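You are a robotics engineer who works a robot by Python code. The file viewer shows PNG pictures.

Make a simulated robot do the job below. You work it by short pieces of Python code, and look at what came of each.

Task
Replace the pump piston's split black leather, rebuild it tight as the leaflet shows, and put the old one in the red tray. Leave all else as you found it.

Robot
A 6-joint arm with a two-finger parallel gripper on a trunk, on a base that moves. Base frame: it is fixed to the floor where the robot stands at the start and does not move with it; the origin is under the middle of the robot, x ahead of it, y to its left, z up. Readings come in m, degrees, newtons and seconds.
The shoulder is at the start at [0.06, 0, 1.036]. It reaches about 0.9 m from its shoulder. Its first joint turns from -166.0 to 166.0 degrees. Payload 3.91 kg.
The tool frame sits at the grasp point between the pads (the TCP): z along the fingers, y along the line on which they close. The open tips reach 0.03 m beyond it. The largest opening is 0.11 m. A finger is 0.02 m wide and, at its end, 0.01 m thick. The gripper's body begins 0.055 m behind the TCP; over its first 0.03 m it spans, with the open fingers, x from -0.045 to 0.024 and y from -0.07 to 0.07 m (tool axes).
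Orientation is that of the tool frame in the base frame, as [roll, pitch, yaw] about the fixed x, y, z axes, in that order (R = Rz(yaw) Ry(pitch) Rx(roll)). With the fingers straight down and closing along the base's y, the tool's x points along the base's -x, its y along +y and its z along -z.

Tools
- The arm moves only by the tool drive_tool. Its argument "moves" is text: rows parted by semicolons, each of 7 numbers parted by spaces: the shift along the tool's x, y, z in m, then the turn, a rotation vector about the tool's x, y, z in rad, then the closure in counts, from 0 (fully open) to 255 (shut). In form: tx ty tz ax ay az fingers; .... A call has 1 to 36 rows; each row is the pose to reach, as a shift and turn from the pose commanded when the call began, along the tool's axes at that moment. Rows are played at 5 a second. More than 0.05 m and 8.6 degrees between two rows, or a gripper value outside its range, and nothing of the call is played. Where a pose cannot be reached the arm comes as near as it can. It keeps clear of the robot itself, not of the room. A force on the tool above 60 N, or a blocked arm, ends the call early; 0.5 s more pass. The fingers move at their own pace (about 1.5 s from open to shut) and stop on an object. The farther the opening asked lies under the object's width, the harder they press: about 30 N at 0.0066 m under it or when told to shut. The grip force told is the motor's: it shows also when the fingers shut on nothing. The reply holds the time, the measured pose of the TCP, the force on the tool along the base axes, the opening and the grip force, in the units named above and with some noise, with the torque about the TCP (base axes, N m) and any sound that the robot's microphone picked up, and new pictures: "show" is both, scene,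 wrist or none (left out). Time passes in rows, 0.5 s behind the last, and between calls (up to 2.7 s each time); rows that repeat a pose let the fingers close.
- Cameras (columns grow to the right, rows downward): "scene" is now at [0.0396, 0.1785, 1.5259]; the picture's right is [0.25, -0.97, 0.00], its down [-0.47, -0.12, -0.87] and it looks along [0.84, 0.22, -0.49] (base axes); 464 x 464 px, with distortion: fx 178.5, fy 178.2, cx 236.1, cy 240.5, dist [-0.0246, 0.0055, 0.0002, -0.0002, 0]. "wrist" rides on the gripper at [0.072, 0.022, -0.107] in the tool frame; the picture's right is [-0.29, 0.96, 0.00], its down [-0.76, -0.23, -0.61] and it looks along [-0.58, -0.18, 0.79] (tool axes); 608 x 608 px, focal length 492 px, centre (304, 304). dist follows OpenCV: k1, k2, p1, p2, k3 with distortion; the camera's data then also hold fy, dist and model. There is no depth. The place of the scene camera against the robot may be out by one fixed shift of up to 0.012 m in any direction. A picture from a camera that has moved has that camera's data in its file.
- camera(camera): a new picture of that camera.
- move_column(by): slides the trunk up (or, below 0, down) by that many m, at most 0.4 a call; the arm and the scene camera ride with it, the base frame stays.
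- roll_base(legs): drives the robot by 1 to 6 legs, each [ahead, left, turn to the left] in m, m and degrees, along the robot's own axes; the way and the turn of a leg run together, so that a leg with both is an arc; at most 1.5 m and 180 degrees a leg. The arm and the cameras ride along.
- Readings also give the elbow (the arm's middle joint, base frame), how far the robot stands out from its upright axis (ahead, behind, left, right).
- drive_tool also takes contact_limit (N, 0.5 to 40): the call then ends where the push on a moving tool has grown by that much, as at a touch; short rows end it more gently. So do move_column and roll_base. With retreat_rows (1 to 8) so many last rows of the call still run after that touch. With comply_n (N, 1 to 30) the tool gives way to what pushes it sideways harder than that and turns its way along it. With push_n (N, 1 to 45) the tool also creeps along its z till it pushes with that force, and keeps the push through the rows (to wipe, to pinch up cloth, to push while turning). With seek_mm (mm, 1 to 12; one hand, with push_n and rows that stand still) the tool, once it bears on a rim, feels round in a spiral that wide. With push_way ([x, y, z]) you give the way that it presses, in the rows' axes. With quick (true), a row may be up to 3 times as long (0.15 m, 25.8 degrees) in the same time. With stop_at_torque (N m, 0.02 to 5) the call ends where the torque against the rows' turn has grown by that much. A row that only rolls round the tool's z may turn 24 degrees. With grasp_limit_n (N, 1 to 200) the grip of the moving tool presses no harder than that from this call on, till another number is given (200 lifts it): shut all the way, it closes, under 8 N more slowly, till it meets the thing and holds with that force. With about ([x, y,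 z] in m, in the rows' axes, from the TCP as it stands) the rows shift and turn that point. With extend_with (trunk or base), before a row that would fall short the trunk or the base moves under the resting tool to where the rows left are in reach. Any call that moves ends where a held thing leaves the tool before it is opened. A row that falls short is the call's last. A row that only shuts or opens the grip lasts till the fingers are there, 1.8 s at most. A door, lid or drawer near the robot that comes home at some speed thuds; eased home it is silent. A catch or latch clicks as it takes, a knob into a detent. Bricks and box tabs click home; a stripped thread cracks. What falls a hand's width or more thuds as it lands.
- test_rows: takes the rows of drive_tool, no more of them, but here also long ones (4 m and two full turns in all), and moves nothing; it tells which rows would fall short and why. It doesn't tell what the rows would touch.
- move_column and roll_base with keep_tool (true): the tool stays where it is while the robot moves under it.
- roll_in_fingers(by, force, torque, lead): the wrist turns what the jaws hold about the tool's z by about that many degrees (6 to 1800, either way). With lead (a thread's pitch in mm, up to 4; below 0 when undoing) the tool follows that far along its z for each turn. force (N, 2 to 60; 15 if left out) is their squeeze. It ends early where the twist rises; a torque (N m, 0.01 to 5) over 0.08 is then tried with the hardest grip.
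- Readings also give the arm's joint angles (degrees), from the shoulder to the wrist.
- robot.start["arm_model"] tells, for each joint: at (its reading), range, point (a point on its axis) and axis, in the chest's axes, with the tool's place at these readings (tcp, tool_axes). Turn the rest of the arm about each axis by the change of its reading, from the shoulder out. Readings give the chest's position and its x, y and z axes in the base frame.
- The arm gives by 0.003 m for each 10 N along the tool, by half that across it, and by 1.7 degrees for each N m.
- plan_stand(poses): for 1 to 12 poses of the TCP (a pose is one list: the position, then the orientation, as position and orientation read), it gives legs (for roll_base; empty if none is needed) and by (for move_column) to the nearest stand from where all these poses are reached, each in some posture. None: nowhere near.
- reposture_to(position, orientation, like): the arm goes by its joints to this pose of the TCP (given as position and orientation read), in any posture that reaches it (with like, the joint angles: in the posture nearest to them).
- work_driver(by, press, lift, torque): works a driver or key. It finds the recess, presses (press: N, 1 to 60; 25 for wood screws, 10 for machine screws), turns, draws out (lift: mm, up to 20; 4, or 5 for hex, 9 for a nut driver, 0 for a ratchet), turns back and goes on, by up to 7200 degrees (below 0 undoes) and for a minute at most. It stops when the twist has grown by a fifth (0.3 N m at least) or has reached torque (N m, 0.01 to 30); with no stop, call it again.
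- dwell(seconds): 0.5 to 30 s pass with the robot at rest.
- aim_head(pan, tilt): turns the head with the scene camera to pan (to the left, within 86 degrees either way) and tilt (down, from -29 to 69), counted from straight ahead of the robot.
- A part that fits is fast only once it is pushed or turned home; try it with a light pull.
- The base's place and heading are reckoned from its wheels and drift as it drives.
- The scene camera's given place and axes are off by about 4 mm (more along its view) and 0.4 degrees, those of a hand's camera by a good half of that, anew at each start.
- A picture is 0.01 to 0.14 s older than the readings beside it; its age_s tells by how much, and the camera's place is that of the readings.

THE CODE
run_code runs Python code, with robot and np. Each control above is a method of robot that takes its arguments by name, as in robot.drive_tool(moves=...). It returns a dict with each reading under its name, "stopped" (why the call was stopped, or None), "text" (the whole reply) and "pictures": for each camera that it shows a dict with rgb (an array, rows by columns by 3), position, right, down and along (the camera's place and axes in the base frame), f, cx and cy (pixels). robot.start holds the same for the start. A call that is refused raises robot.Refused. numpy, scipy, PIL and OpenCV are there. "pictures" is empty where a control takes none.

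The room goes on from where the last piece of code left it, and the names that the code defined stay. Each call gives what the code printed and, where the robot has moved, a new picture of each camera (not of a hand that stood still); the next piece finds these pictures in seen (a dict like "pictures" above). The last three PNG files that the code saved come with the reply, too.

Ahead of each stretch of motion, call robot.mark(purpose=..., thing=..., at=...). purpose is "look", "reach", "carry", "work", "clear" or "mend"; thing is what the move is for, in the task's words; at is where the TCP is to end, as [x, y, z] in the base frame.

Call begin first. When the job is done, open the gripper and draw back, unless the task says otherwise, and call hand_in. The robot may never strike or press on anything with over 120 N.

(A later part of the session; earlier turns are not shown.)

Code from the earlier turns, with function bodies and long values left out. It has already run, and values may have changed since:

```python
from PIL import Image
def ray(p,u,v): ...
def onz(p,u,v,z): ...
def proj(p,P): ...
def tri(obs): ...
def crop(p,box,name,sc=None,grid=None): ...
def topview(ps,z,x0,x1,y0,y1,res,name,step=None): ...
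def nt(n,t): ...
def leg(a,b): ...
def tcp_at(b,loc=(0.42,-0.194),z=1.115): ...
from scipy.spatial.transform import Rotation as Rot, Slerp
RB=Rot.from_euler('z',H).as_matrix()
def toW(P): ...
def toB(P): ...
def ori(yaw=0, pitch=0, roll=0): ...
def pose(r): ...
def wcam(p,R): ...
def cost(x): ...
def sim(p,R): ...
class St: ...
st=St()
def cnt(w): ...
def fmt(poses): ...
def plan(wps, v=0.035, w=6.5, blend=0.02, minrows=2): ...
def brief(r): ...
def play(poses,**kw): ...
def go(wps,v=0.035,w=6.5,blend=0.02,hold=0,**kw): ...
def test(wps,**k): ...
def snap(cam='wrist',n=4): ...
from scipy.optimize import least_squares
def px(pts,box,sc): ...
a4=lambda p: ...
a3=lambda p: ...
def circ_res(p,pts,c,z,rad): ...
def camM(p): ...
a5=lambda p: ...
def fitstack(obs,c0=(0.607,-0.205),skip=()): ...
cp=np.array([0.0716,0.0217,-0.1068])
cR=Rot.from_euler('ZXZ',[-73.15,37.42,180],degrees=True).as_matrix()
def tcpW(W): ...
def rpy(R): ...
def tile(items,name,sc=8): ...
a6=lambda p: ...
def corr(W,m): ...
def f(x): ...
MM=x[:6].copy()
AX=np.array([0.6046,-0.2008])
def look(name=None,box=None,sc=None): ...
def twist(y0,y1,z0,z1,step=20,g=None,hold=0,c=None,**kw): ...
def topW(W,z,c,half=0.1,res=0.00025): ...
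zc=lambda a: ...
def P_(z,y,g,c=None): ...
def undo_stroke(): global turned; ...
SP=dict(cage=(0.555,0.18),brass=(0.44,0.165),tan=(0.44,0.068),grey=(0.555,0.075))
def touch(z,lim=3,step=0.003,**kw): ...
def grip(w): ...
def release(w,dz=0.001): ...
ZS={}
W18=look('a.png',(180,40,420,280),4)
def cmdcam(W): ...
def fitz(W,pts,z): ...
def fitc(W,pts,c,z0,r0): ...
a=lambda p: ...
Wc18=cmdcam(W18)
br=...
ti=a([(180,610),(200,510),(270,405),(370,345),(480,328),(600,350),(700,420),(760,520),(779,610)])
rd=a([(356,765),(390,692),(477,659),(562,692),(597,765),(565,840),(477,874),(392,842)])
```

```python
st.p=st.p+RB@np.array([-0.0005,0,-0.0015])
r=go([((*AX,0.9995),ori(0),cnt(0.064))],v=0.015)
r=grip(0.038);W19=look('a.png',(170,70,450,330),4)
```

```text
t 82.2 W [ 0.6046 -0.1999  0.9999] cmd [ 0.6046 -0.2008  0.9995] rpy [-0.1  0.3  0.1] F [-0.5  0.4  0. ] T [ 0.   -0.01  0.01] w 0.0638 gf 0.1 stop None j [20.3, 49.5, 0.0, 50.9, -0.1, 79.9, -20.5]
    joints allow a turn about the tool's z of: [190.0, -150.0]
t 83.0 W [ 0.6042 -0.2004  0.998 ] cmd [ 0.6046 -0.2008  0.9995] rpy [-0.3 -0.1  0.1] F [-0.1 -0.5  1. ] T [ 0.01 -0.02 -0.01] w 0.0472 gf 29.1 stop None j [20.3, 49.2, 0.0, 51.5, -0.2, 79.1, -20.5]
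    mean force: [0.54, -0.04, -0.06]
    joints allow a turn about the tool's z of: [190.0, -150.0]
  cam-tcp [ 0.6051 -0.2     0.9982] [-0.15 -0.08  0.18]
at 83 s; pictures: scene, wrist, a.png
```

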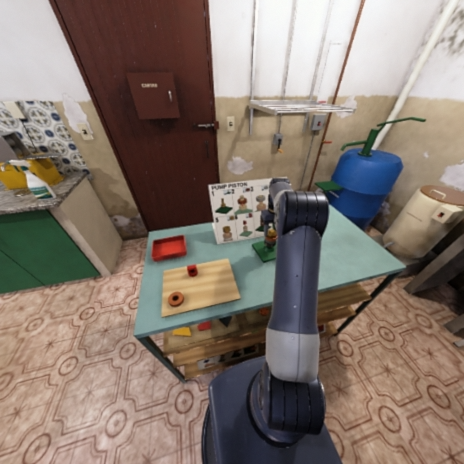

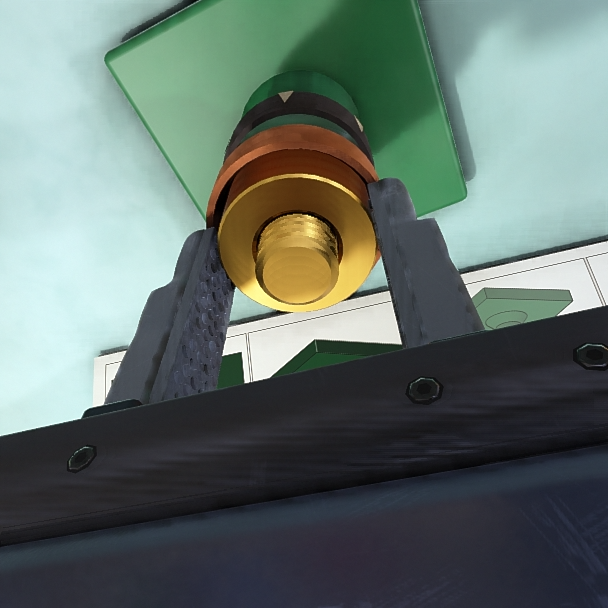

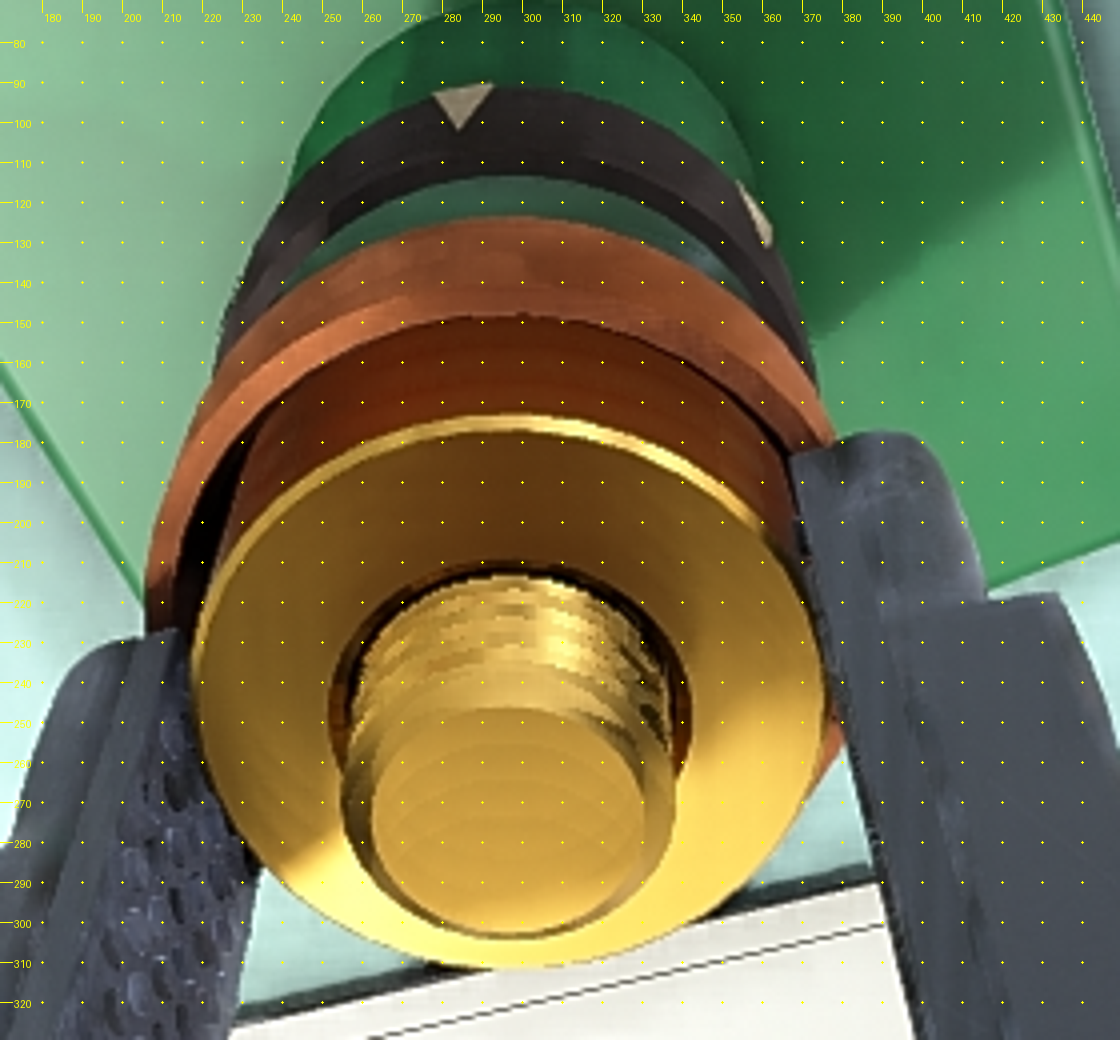

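```python
ZG=dict(brass=0.9995)
def lift_off(z,w):
    r=go([((*AX,z),None,None)],v=0.016)
    assert not r['stopped'] and r['ft_force'][2]>-6 and abs(r['width']-w)<0.002
    return look()
def to_board(k,zt):
    z=toW(st.p)[2];s_=np.array(SP[k])
    r=go([((*(AX+(s_-AX)*0.2),z+0.005),None,None),((*s_,zt+0.06),None,None),((*s_,zt+0.008),None,None)],v=0.04,blend=0.03)
    assert not r['stopped']
    r=touch(zt-0.010,lim=3,step=0.002);return r
robot.mark(purpose="carry",thing="the brass follower, to the board",at=list(toB((*SP['brass'],0.9145))))
W20=lift_off(1.058,0.0472)
r=to_board('brass',0.9145);W21=look()
Image.fromarray(W20['rgb']).save('a.png')
```

```text
t 84.5 W [ 0.6042 -0.1998  1.0575] cmd [ 0.6046 -0.2008  1.058 ] rpy [-0.3 -0.1  0.1] F [-0.  -0.4 -3. ] T [0.01 0.02 0.02] w 0.0472 gf 28.5 stop None j [20.3, 47.0, 0.0, 45.1, -0.1, 87.7, -20.5]
    joints allow a turn about the tool's z of: [190.0, -150.0]
  cam-tcp [ 0.6045 -0.1995  1.0591] [-0.21 -0.08  0.17]
t 88.4 W [0.4383 0.1656 0.9209] cmd [0.44   0.165  0.9225] rpy [-0.3 -0.1  0.1] F [ 0.5  0.4 -2.9] T [ 0.01 -0.03 -0.01] w 0.0472 gf 28.6 stop None j [-23.3, 32.1, 0.0, 96.3, -0.3, 51.5, 23.3]
    joints allow a turn about the tool's z of: [150.0, -190.0]
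t 90.4 W [0.4392 0.1654 0.9132] cmd [0.4392 0.1654 0.9132] rpy [-0.3 -0.1  0.1] F [ 0.2 -0.1 -2.1] T [-0.01 -0.03  0.02] w 0.0472 gf 28.4 stop stopped in row 7: the force on the tool changed by as much as was asked; the commanded pose now lies on the row's line, as far along as the tool got j [-23.1, 33.2, 0.0, 96.7, -0.3, 50.0, 23.1]
    joints allow a turn about the tool's z of: [150.0, -190.0]
    stopped in row 7: the force on the tool changed by as much as was asked; the commanded pose now lies on the row's line, as far along as the tool got
  cam-tcp [0.4391 0.1649 0.9122] [-0.28 -0.16  0.13]
at 90 s; pictures: scene, wrist, a.png
```

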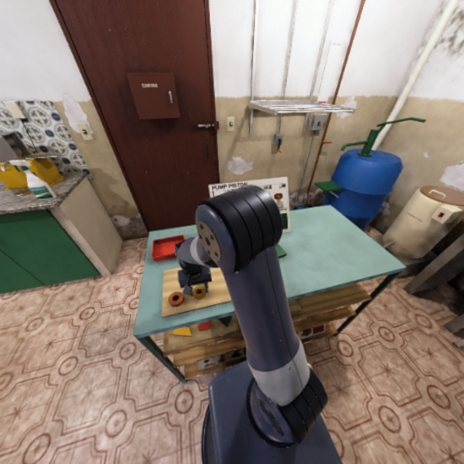

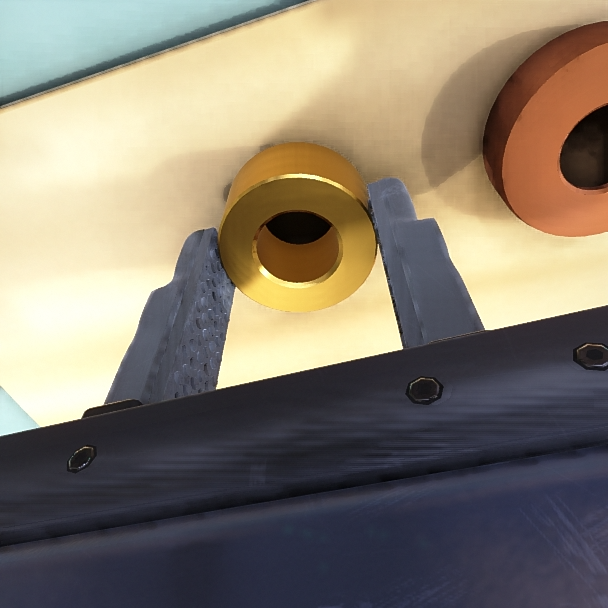

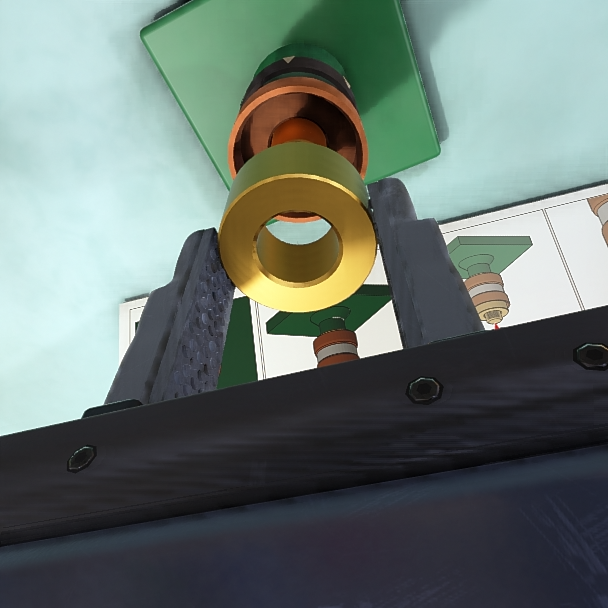

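```python
def touch(z,lim=3,step=0.003,**kw):
    p=toW(st.p);R=st.R.copy();n=max(1,int(np.ceil(abs(p[2]-z)/step)))
    ps=[(toB((p[0],p[1],p[2]+(z-p[2])*i/n)),R,st.g) for i in range(1,n+1)]
    r=play(ps,contact_limit=lim,**kw)
    if r['stopped']:
        zc_=tcpW(snap(n=1))[0][2]
        st.p=toB((p[0],p[1],(r['position'][2]+zc_)/2+0.0006));st.R=R
    return r
st.p[2]=0.9133
r=release(0.064,dz=0.0006);ZS['brass']=toW(st.p)[2]
robot.mark(purpose="reach",thing="the piston's upper tan leather",at=list(toB((*AX,0.9825))))
def to_rod_empty(k,z,w):
    s_=np.array(SP[k])
    return go([((*s_,0.99),None,None),((*(AX+(s_-AX)*0.25),1.05),ori(0),cnt(w)),((*AX,1.045),ori(0),None),((*AX,z),ori(0),None)],v=0.04,blend=0.02)
r=to_rod_empty('brass',0.9825,0.078)
W22=look('a.png',(170,70,450,350),4)
```

```text
t 91.0 W [0.4389 0.166  0.9133] cmd [0.44   0.165  0.9127] rpy [-0.3 -0.1  0.1] F [-0.4  0.1  0.6] T [ 0.02 -0.04 -0.01] w 0.0633 gf 0.0 stop None j [-23.1, 33.3, 0.0, 96.6, -0.3, 50.0, 23.1]
    joints allow a turn about the tool's z of: [150.0, -190.0]
t 95.2 W [ 0.6048 -0.2006  0.9815] cmd [ 0.6046 -0.2008  0.9825] rpy [-0.1  0.3  0.3] F [-1.  -0.1  0.6] T [-0.01  0.03  0.01] w 0.0779 gf 0.1 stop None j [20.3, 50.5, 0.0, 52.2, -0.1, 77.5, -20.6]
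    joints allow a turn about the tool's z of: [190.0, -150.0]
  cam-tcp [ 0.6058 -0.2005  0.9814] [0.02 0.27 0.38]
at 95 s; pictures: scene, wrist, a.png
```

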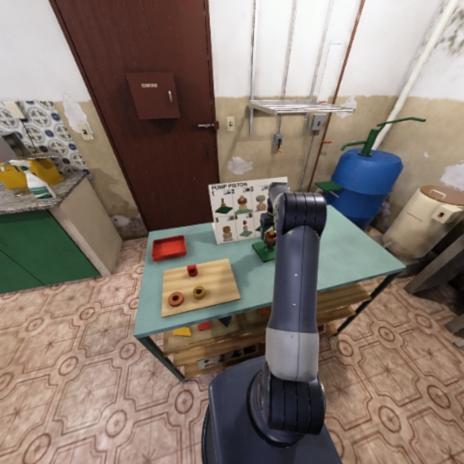

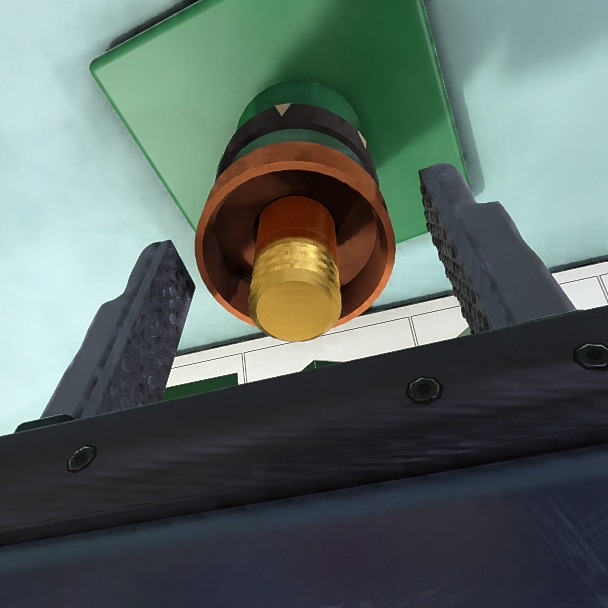

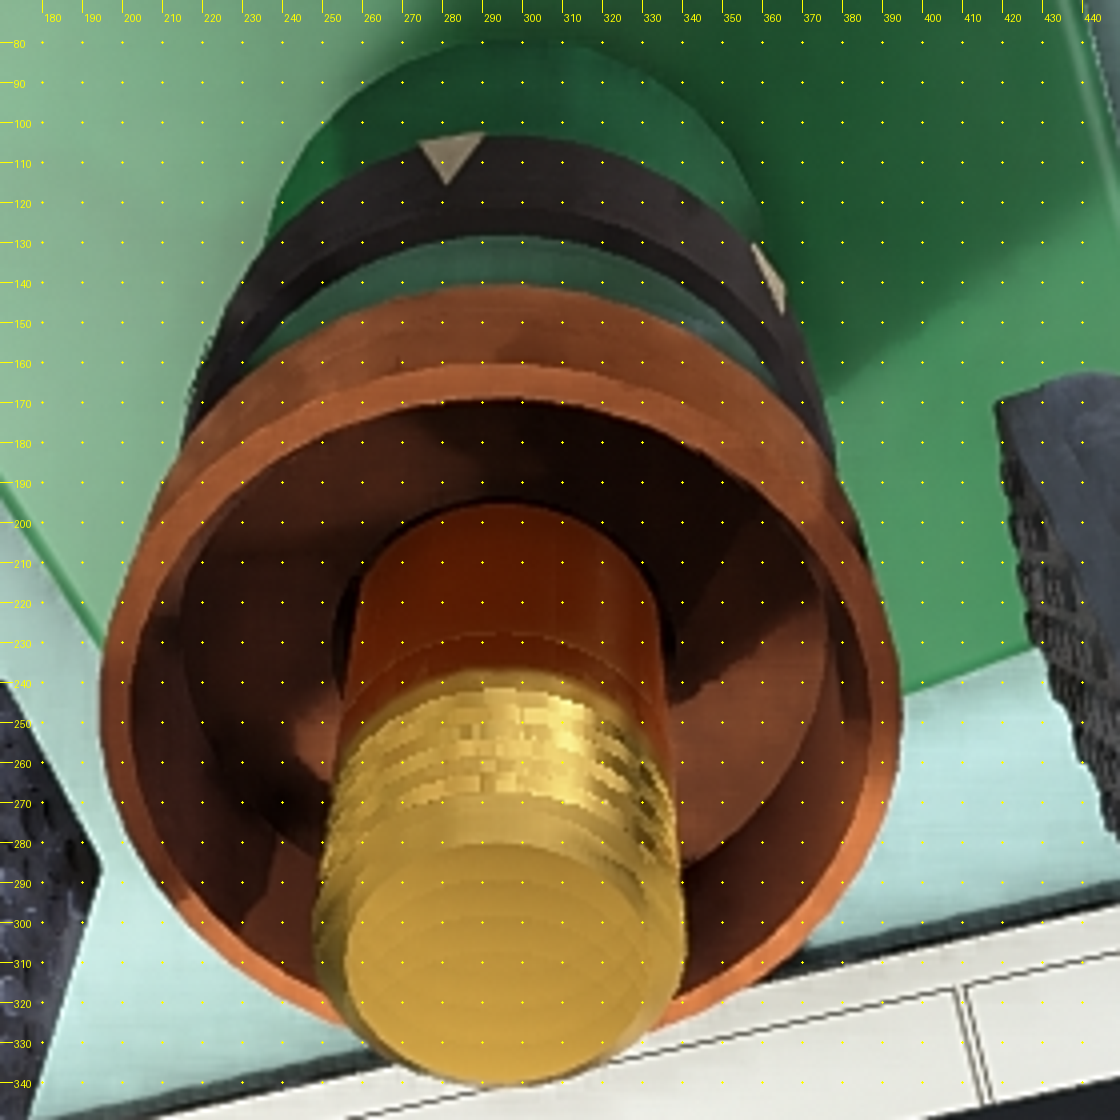

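```python
ZG['tan']=0.984
r=play([P_(0.984,0,cnt(0.066)),P_(0.984,0,cnt(0.0535))]);W23=look()
assert 0.053<r['width']<0.060 and r['gripper_force']>6
robot.mark(purpose="carry",thing="the upper tan leather, to the board",at=list(toB((*SP['tan'],0.902))))
W24=lift_off(1.047,r['width'])
r=to_board('tan',0.902);W25=look()
Image.fromarray(np.hstack([W23['rgb'],W24['rgb']])).save('a.png')
```

```text
t 96.1 W [ 0.604  -0.1997  0.9822] cmd [ 0.6046 -0.2008  0.984 ] rpy [-0.1 -0.2  0.3] F [-0.7 -0.1  2.2] T [ 0.06 -0.04 -0.03] w 0.0572 gf 17.4 stop None j [20.4, 50.1, 0.0, 52.6, -0.1, 77.1, -20.7]
    joints allow a turn about the tool's z of: [190.0, -150.0]
  cam-tcp [ 0.6058 -0.2007  0.9829] [-0.09 -0.22  0.38]
t 97.6 W [ 0.6042 -0.2003  1.046 ] cmd [ 0.6046 -0.2008  1.047 ] rpy [-0.2 -0.1  0.3] F [-0.2 -0.9 -0.4] T [-0.01 -0.   -0.03] w 0.0572 gf 17.1 stop None j [20.3, 47.3, 0.0, 46.5, -0.1, 86.0, -20.6]
    joints allow a turn about the tool's z of: [190.0, -150.0]
  cam-tcp [ 0.6044 -0.1997  1.0462] [-0.05 -0.19  0.29]
t 101.0 W [0.4399 0.0695 0.9092] cmd [0.44  0.068 0.91 ] rpy [-0.2 -0.1  0.3] F [-0.2  0.4 -0.8] T [-0.01  0.   -0.01] w 0.0572 gf 17.5 stop None j [-9.8, 30.7, 0.0, 102.0, -0.2, 47.2, 9.7]
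    joints allow a turn about the tool's z of: [160.0, -180.0]
t 102.7 W [0.4406 0.0686 0.9017] cmd [0.4406 0.0686 0.9017] rpy [-0.2 -0.1  0.3] F [-0.5  0.4  0.1] T [-0.01 -0.   -0.02] w 0.0572 gf 16.7 stop stopped in row 6: the force on the tool changed by as much as was asked; the commanded pose now lies on the row's line, as far along as the tool got j [-9.8, 31.4, 0.0, 102.4, -0.3, 46.1, 9.7]
    joints allow a turn about the tool's z of: [160.0, -180.0]
    stopped in row 6: the force on the tool changed by as much as was asked; the commanded pose now lies on the row's line, as far along as the tool got
  cam-tcp [0.4413 0.0668 0.9012] [-0.21 -0.17  0.38]
at 103 s; pictures: scene, wrist, a.png
```

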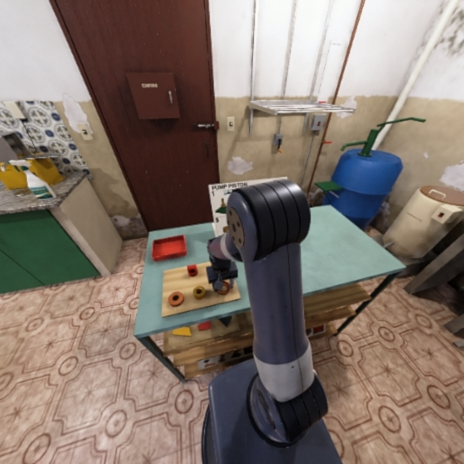

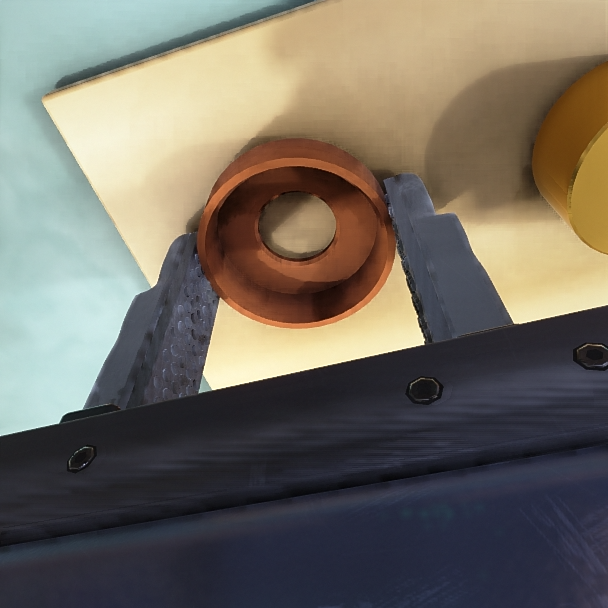

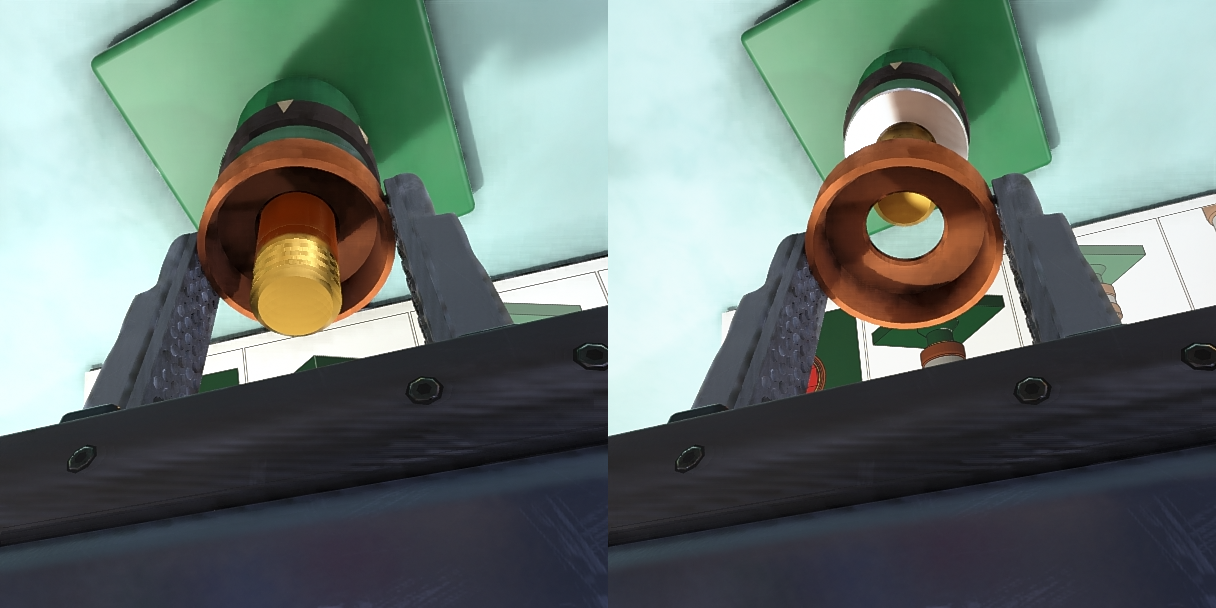

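```python
r=release(0.072,dz=0.0004);ZS['tan']=toW(st.p)[2]
ZG['grey']=0.9665
robot.mark(purpose="reach",thing="the piston's grey spacer",at=list(toB((*AX,ZG['grey']))))
r=to_rod_empty('tan',ZG['grey'],0.072)
W26=look('a.png',(170,70,450,370),4)
```

```text
t 103.5 W [0.4397 0.0689 0.9004] cmd [0.44   0.068  0.9016] rpy [-0.2 -0.1  0.3] F [-0.2  0.4  0.2] T [0.02 0.03 0.03] w 0.0721 gf 0.1 stop None j [-9.9, 31.6, 0.0, 102.4, -0.3, 46.0, 9.8]
    joints allow a turn about the tool's z of: [160.0, -180.0]
t 107.7 W [ 0.6043 -0.2003  0.9659] cmd [ 0.6046 -0.2008  0.9665] rpy [-0.2 -0.1  0.3] F [-0.8  0.   0.2] T [-0.02  0.02  0.02] w 0.0721 gf 0.0 stop None j [20.3, 51.1, 0.0, 53.9, -0.2, 74.8, -20.5]
    joints allow a turn about the tool's z of: [190.0, -150.0]
  cam-tcp [ 0.6057 -0.2003  0.9654] [-0.15 -0.05  0.26]
at 108 s; pictures: scene, wrist, a.png
```

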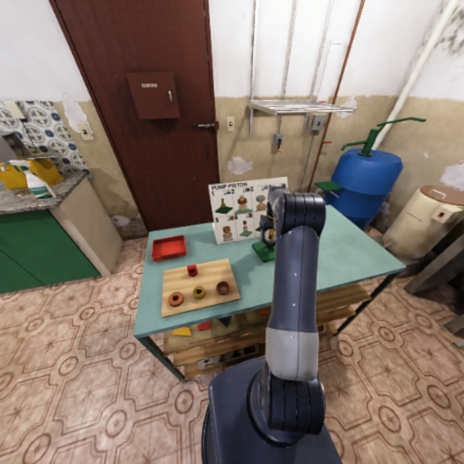

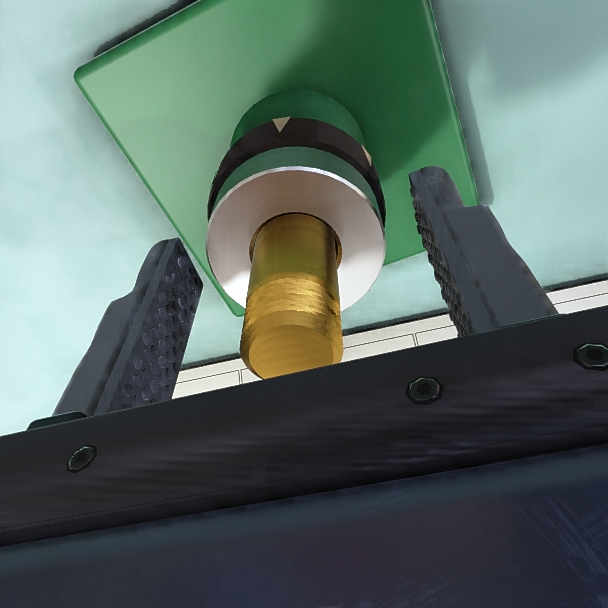

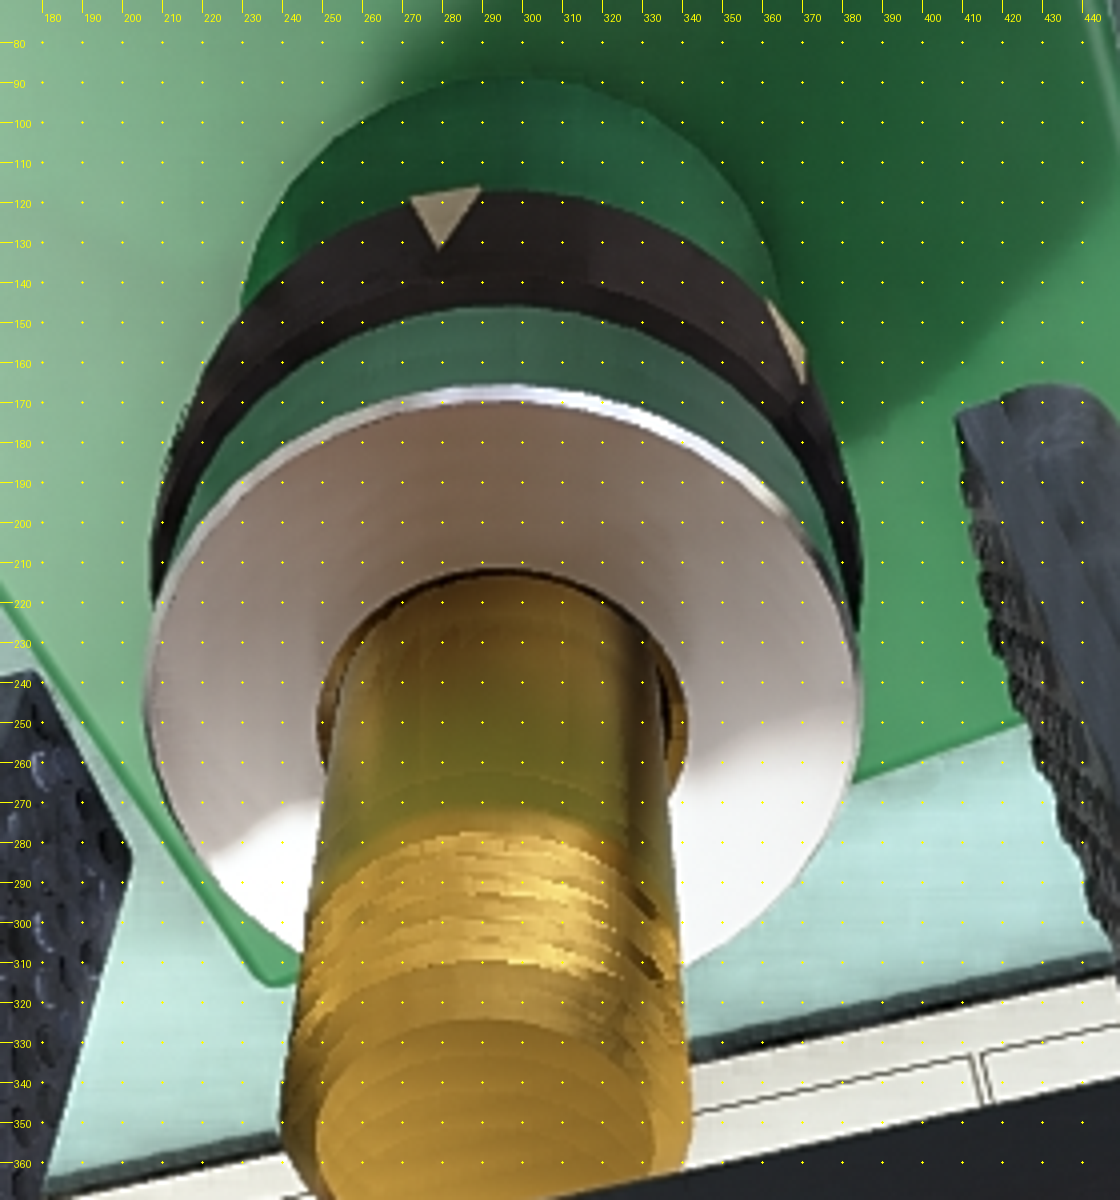

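```python
r=grip(0.044);W27=look()
assert 0.049<r['width']<0.0555 and r['gripper_force']>6
robot.mark(purpose="carry",thing="the grey spacer, to the board",at=list(toB((*SP['grey'],0.902))))
W28=lift_off(1.047,r['width'])
r=to_board('grey',0.902);W29=look()
Image.fromarray(np.hstack([W27['rgb'],W28['rgb']])).save('a.png')
```

```text
t 108.8 W [ 0.6044 -0.2004  0.9662] cmd [ 0.6046 -0.2008  0.9665] rpy [-0.2  0.   0.3] F [-0.8 -0.3 -1.5] T [-0.    0.02 -0.01] w 0.0517 gf 29.7 stop None j [20.2, 51.1, 0.0, 53.8, -0.2, 75.0, -20.5]
    mean force: [0.22, 0.5, 0.23]
    joints allow a turn about the tool's z of: [190.0, -150.0]
  cam-tcp [ 0.6059 -0.2004  0.9658] [-0.15  0.07  0.25]
t 110.8 W [ 0.6038 -0.1999  1.0474] cmd [ 0.6046 -0.2008  1.047 ] rpy [-0.2  0.   0.3] F [-0.4  0.4 -0.8] T [ 0.03 -0.01  0.02] w 0.0517 gf 29.6 stop None j [20.2, 47.4, 0.0, 46.3, -0.2, 86.3, -20.5]
    joints allow a turn about the tool's z of: [190.0, -150.0]
  cam-tcp [ 0.6051 -0.1999  1.047 ] [-0.24  0.05  0.29]
t 113.5 W [0.5527 0.0755 0.9098] cmd [0.555 0.075 0.91 ] rpy [-0.2  0.1  0.3] F [ 0.2 -1.3 -0.5] T [-0.03 -0.04 -0.01] w 0.0517 gf 29.3 stop None j [-8.4, 43.9, 0.0, 78.2, -0.2, 57.9, 8.2]
    joints allow a turn about the tool's z of: [160.0, -180.0]
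t 115.3 W [0.5543 0.0765 0.9011] cmd [0.5543 0.0765 0.9011] rpy [-0.2  0.1  0.3] F [-1.1 -0.8 -1.1] T [ 0.   -0.01 -0.02] w 0.0517 gf 30.1 stop stopped in row 7: the force on the tool changed by as much as was asked; the commanded pose now lies on the row's line, as far along as the tool got j [-8.4, 44.8, 0.0, 78.4, -0.2, 56.8, 8.3]
    joints allow a turn about the tool's z of: [160.0, -180.0]
    stopped in row 7: the force on the tool changed by as much as was asked; the commanded pose now lies on the row's line, as far along as the tool got
  cam-tcp [0.5549 0.0754 0.9004] [-0.27 -0.03  0.35]
at 115 s; pictures: scene, wrist, a.png
```

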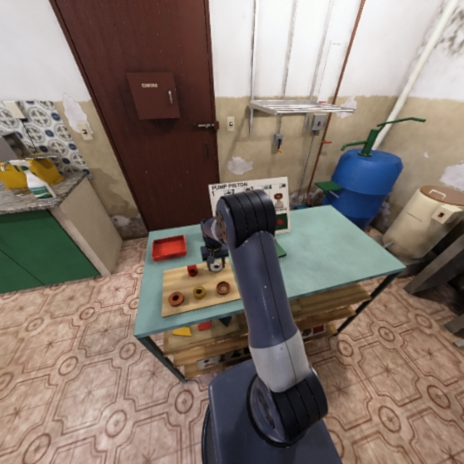

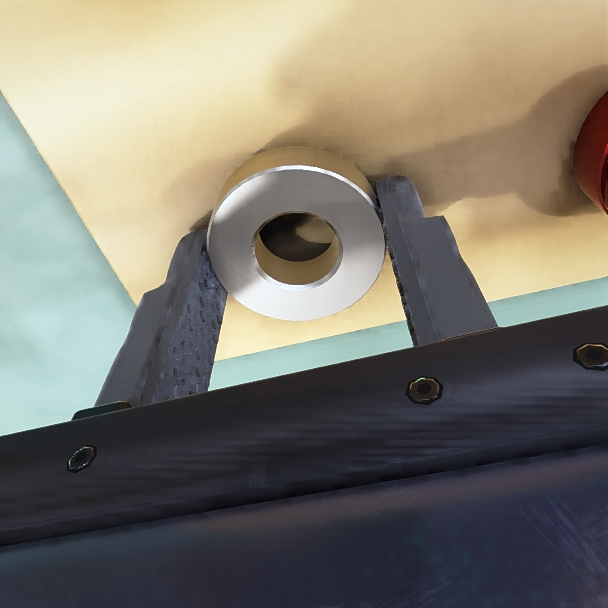

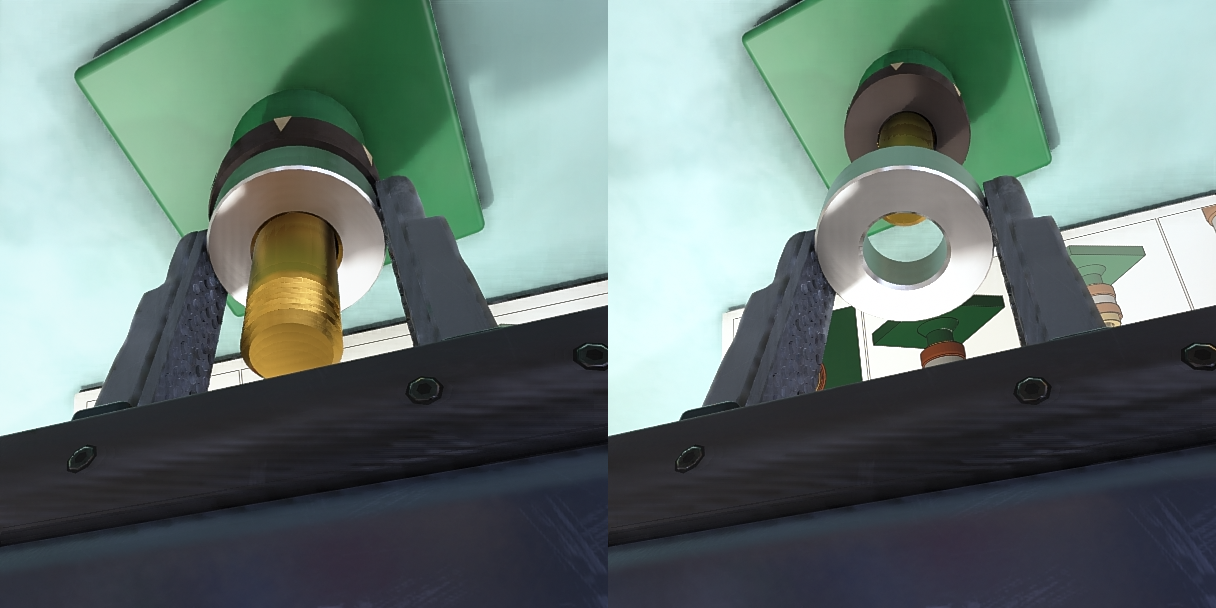

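```python
r=release(0.068,dz=0.0005);ZS['grey']=toW(st.p)[2]
ZG['black']=0.9495
robot.mark(purpose="reach",thing="the split black leather",at=list(toB((*AX,ZG['black']))))
r=to_rod_empty('grey',ZG['black'],0.076)
W30=look('a.png',(170,70,450,370),4)
test([((*AX,1.047),ori(0),None),((0.62,0.1,1.04),None,None),((0.712,0.278,0.97),ori(0,8),None),((0.712,0.278,0.9),ori(0,8),None)],v=0.04)
```

```text
t 116.0 W [0.5548 0.0758 0.8995] cmd [0.555  0.075  0.9009] rpy [-0.3  0.1  0.3] F [ 0.2  0.7 -0.4] T [-0.02  0.01 -0.03] w 0.0678 gf 0.0 stop None j [-8.5, 45.0, 0.0, 78.2, -0.3, 57.0, 8.4]
    joints allow a turn about the tool's z of: [160.0, -180.0]
t 119.2 W [ 0.604  -0.1998  0.9469] cmd [ 0.6046 -0.2008  0.9495] rpy [ 0.1  0.2 -0. ] F [-0.4 -0.5  1.3] T [0.   0.01 0.  ] w 0.0763 gf 0.1 stop None j [20.4, 52.4, 0.0, 54.9, 0.0, 72.9, -20.4]
    joints allow a turn about the tool's z of: [190.0, -150.0]
  cam-tcp [ 0.6051 -0.1996  0.9473] [ 0.04  0.21 -0.08]
every row is in reach
at 119 s; pictures: scene, wrist, a.png
```

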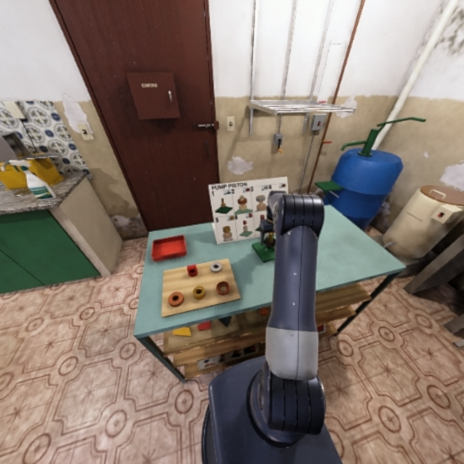

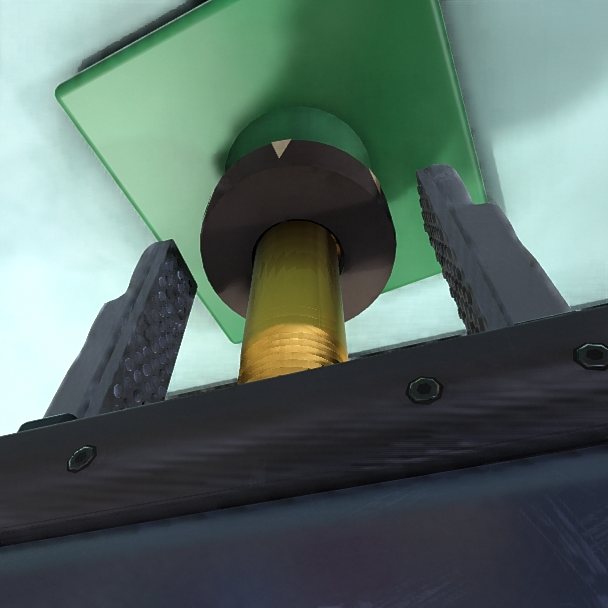

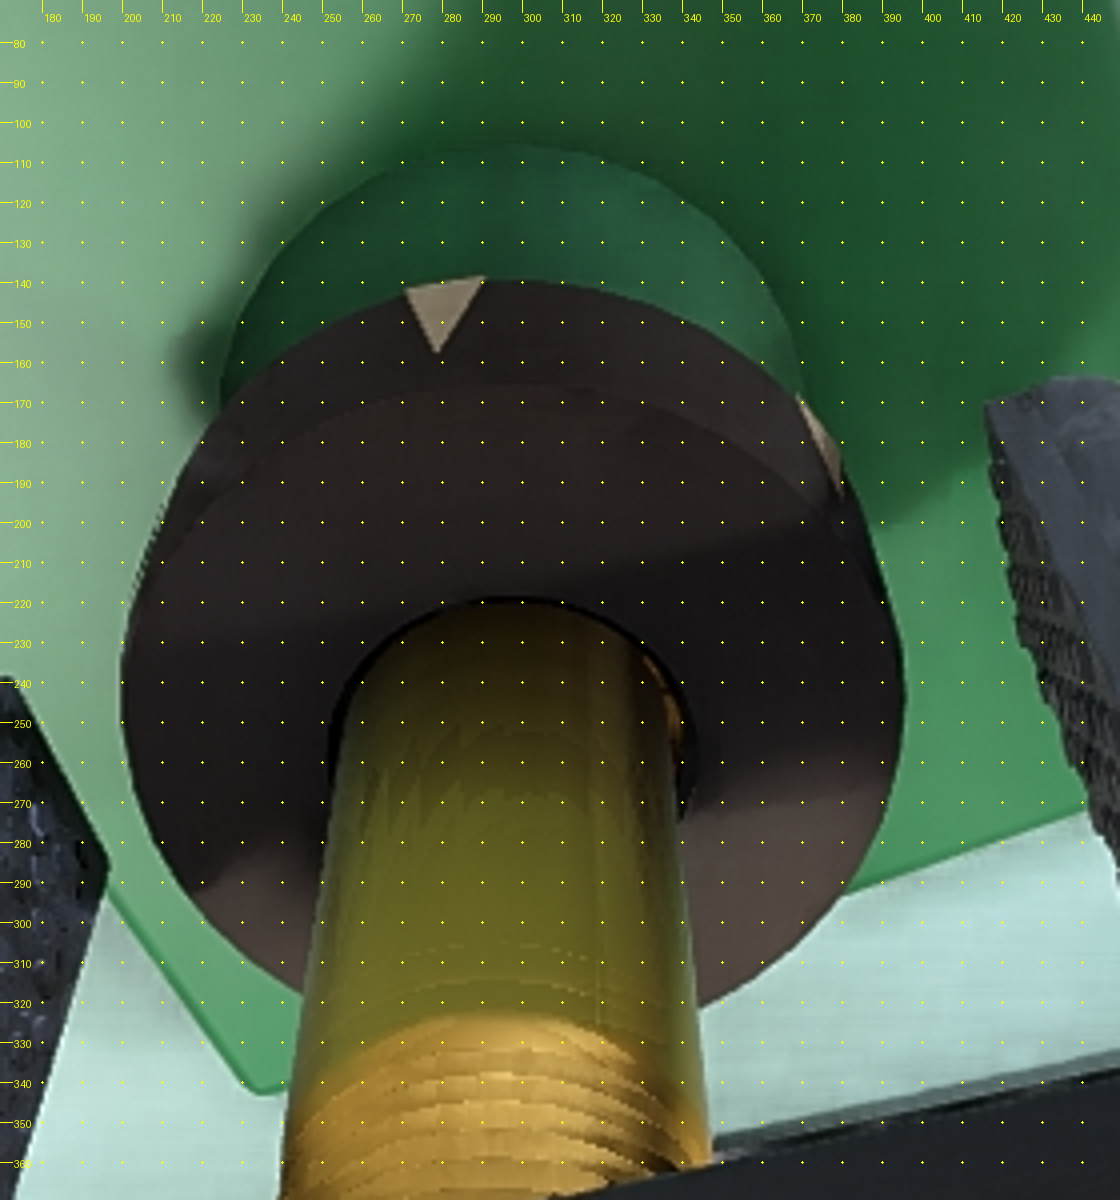

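```python
st.p[2]-=0.0013
r=play([P_(0.9495,0,cnt(0.066)),P_(0.9495,0,cnt(0.053))]);W31=look()
assert 0.053<r['width']<0.060 and r['gripper_force']>6
TR=(0.712,0.283)
robot.mark(purpose="carry",thing="the old black leather, to the red tray",at=list(toB((*TR,0.902))))
W32=lift_off(1.047,r['width'])
r=go([((0.61,-0.1,1.052),None,None),((0.64,0.15,1.03),ori(0,5),None),((*TR,0.985),ori(0,8),None),((*TR,0.955),ori(0,8),None)],v=0.04,blend=0.03)
W33=look()
Image.fromarray(np.hstack([W31['rgb'],W32['rgb']])).save('a.png')
```

```text
t 120.3 W [ 0.6057 -0.1995  0.9477] cmd [ 0.6046 -0.2008  0.9495] rpy [-0.   0.1  0.1] F [-2.3  2.1  1.3] T [ 0.07  0.02 -0.02] w 0.057 gf 17.3 stop None j [20.4, 52.3, 0.0, 54.7, 0.0, 73.0, -20.5]
    joints allow a turn about the tool's z of: [190.0, -150.0]
  cam-tcp [ 0.6052 -0.2019  0.9474] [-0.03  0.11 -0.02]
t 122.4 W [ 0.6036 -0.1994  1.0466] cmd [ 0.6046 -0.2008  1.047 ] rpy [-0.   0.1 -0. ] F [-0.5  0.5  0.9] T [-0.02 -0.01 -0.05] w 0.057 gf 17.6 stop None j [20.4, 47.4, 0.0, 46.1, 0.0, 86.5, -20.4]
    joints allow a turn about the tool's z of: [190.0, -150.0]
  cam-tcp [ 0.6056 -0.2004  1.0478] [0.01 0.06 0.07]
t 126.6 W [0.7111 0.2838 0.9538] cmd [0.712 0.283 0.955] rpy [-0.2 -8.   0.1] F [-0.5  0.5  1. ] T [0.02 0.05 0.01] w 0.057 gf 16.9 stop None j [-24.3, 76.1, 0.0, 7.6, -3.4, 88.9, 24.0]
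    joints allow a turn about the tool's z of: [140.0, -190.0]
  cam-tcp [0.7124 0.2827 0.9543] [-0.21 -7.96  0.11]
at 127 s; pictures: scene, wrist, a.png
```

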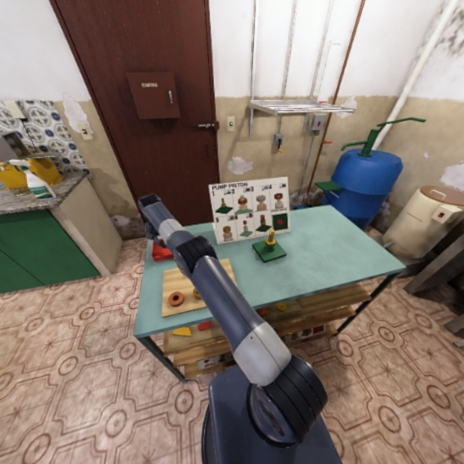

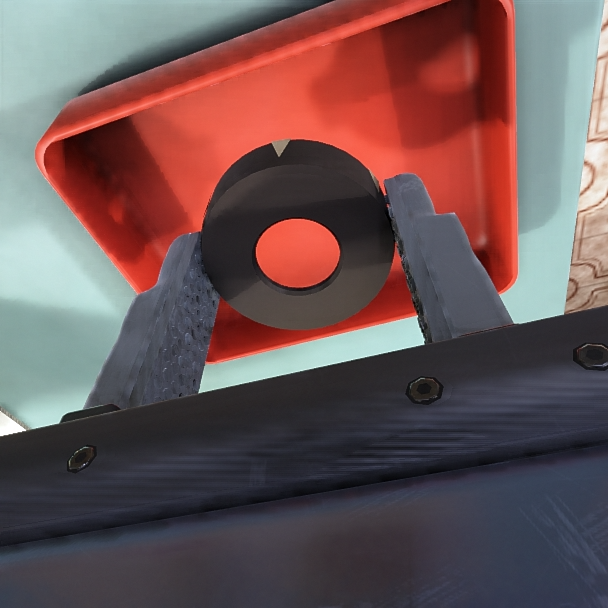

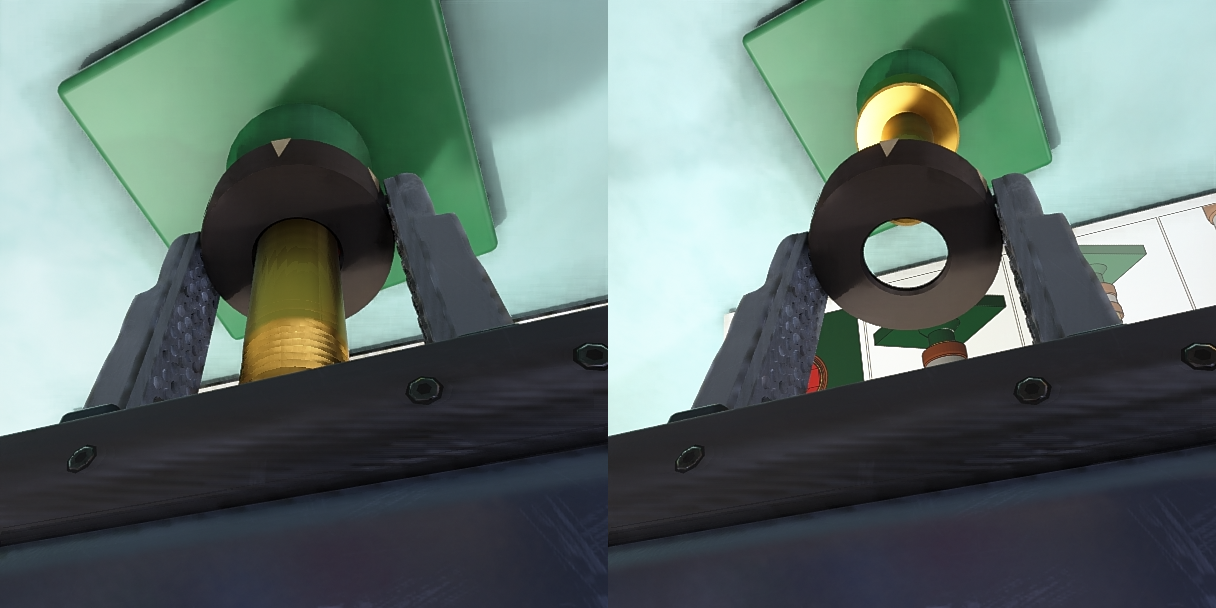

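```python
for z in (0.89,0.90):
    print(z,[toW(onz(W33,*uv,z))[:2] for uv in [(45,152),(250,68),(505,0),(512,285),(215,360)]])
print('floor',[toW(onz(W33,*uv,0.866))[:2] for uv in [(130,135),(300,68),(478,10),(484,250)]])
crop(W21,(460,0,608,260),'a.png',4,10)
crop(W33,(180,120,420,350),'b.png',4,10)
```

```text
0.89 [array([0.6821, 0.2029]), array([0.6773, 0.28  ]), array([0.6818, 0.3569]), array([0.8005, 0.3591]), array([0.8055, 0.2116])]
0.9 [array([0.6786, 0.2093]), array([0.6742, 0.2816]), array([0.6784, 0.3537]), array([0.7897, 0.3558]), array([0.7944, 0.2175])]
floor [array([0.6941, 0.2228]), array([0.6902, 0.2932]), array([0.6903, 0.3557]), array([0.7976, 0.3538])]
at 127 s; pictures: a.png, b.png
```

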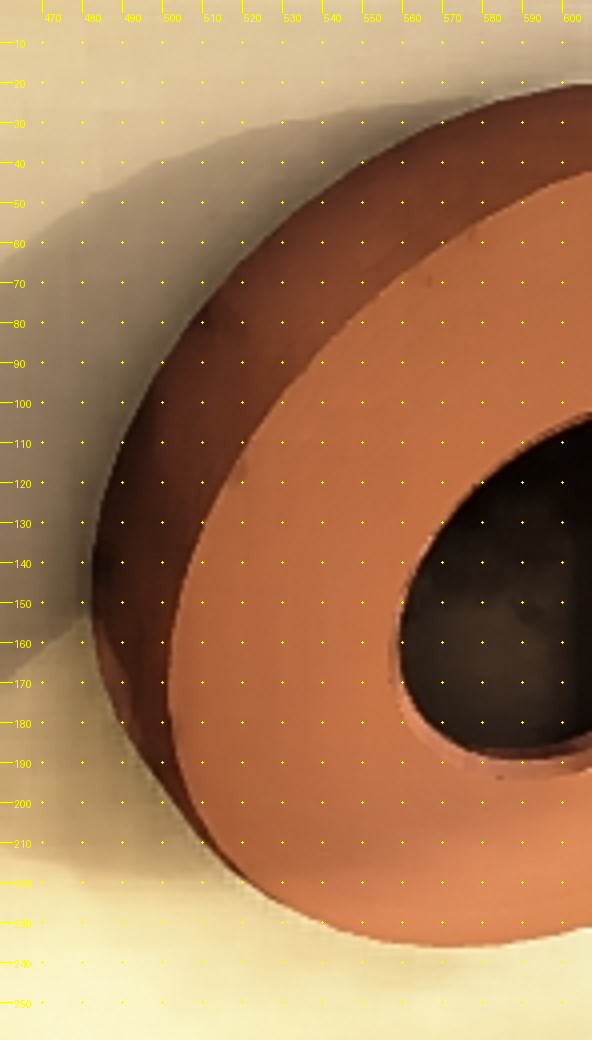

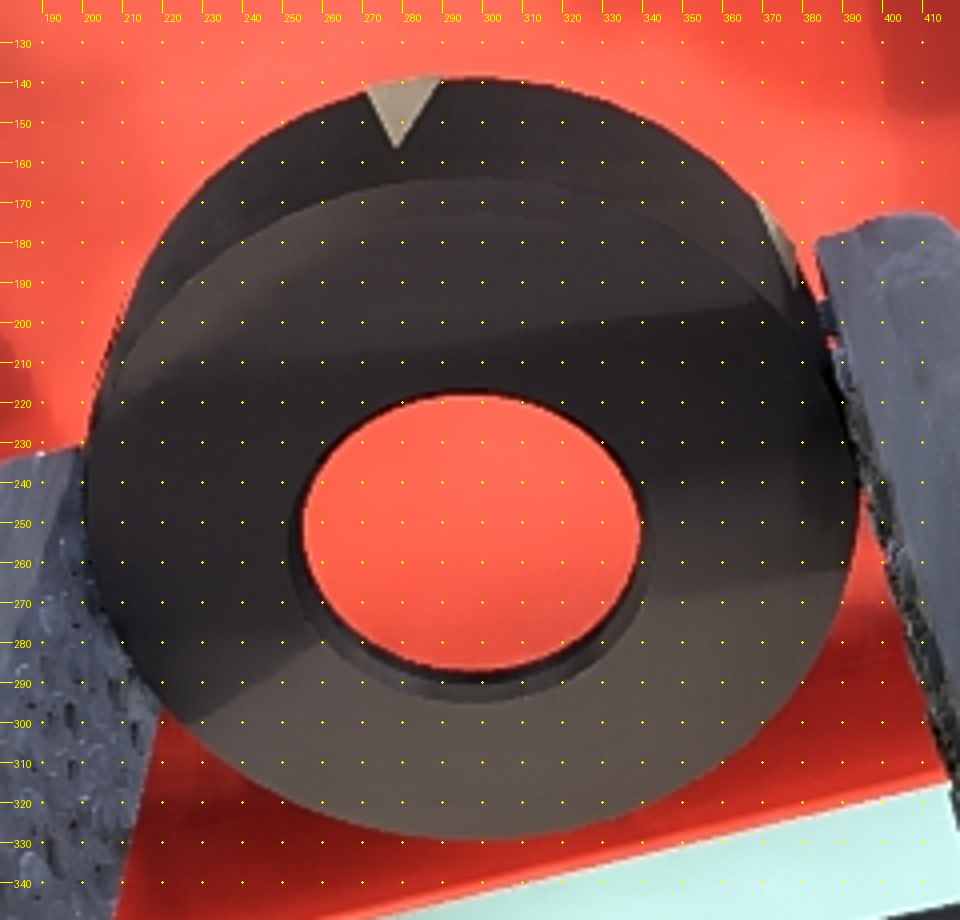

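```python
a=lambda p:px(p,(460,0),4)
nl_o=a([(590,170),(480,215),(380,293),(280,400),(200,530),(168,670),(190,800),(260,895),(360,938),(460,947),(580,930)])
nl_i=a([(590,410),(500,457),(430,540),(391,660),(420,745),(510,780),(585,768)])
for z in (0.884,0.887,0.89): print(z,fitz(W21,nl_o,z),fitz(W21,nl_i,z))
TR=(0.723,0.283)
r=go([((*TR,0.94),ori(0,11),None),((*TR,0.915),ori(0,11),None)],v=0.02,blend=0.005)
r=touch(0.89,lim=2.5,step=0.002);W34=look()
```

```text
0.884 (array([0.4381, 0.2542, 0.028 ]), 0.00016) (array([0.4386, 0.2548, 0.0134]), 0.00018)
0.887 (array([0.4366, 0.2527, 0.0274]), 0.00016) (array([0.4371, 0.2533, 0.0131]), 0.00018)
0.89 (array([0.435 , 0.2513, 0.0268]), 0.00016) (array([0.4355, 0.2518, 0.0128]), 0.00017)
t 127.9 W [0.7225 0.2836 0.9143] cmd [0.723 0.283 0.915] rpy [ -0.3 -10.9   0.3] F [1.  0.6 0.5] T [ 0.01 -0.   -0.03] w 0.057 gf 17.7 stop None j [-24.3, 76.8, 0.0, 13.2, -4.7, 80.0, 24.5]
    joints allow a turn about the tool's z of: [140.0, -190.0]
t 130.3 W [0.7219 0.2844 0.9014] cmd [0.7219 0.2844 0.9014] rpy [ -0.2 -10.9   0.3] F [-0.4 -0.1  1.4] T [ 0.    0.01 -0.02] w 0.057 gf 17.8 stop stopped in row 10: the force on the tool changed by as much as was asked; the commanded pose now lies on the row's line, as far along as the tool got j [-24.3, 77.8, 0.0, 13.6, -4.7, 78.7, 24.7]
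    joints allow a turn about the tool's z of: [140.0, -190.0]
    stopped in row 10: the force on the tool changed by as much as was asked; the commanded pose now lies on the row's line, as far along as the tool got
  cam-tcp [0.7238 0.284  0.9023] [ -0.15 -10.97   0.07]
at 130 s; pictures: scene, wrist
```

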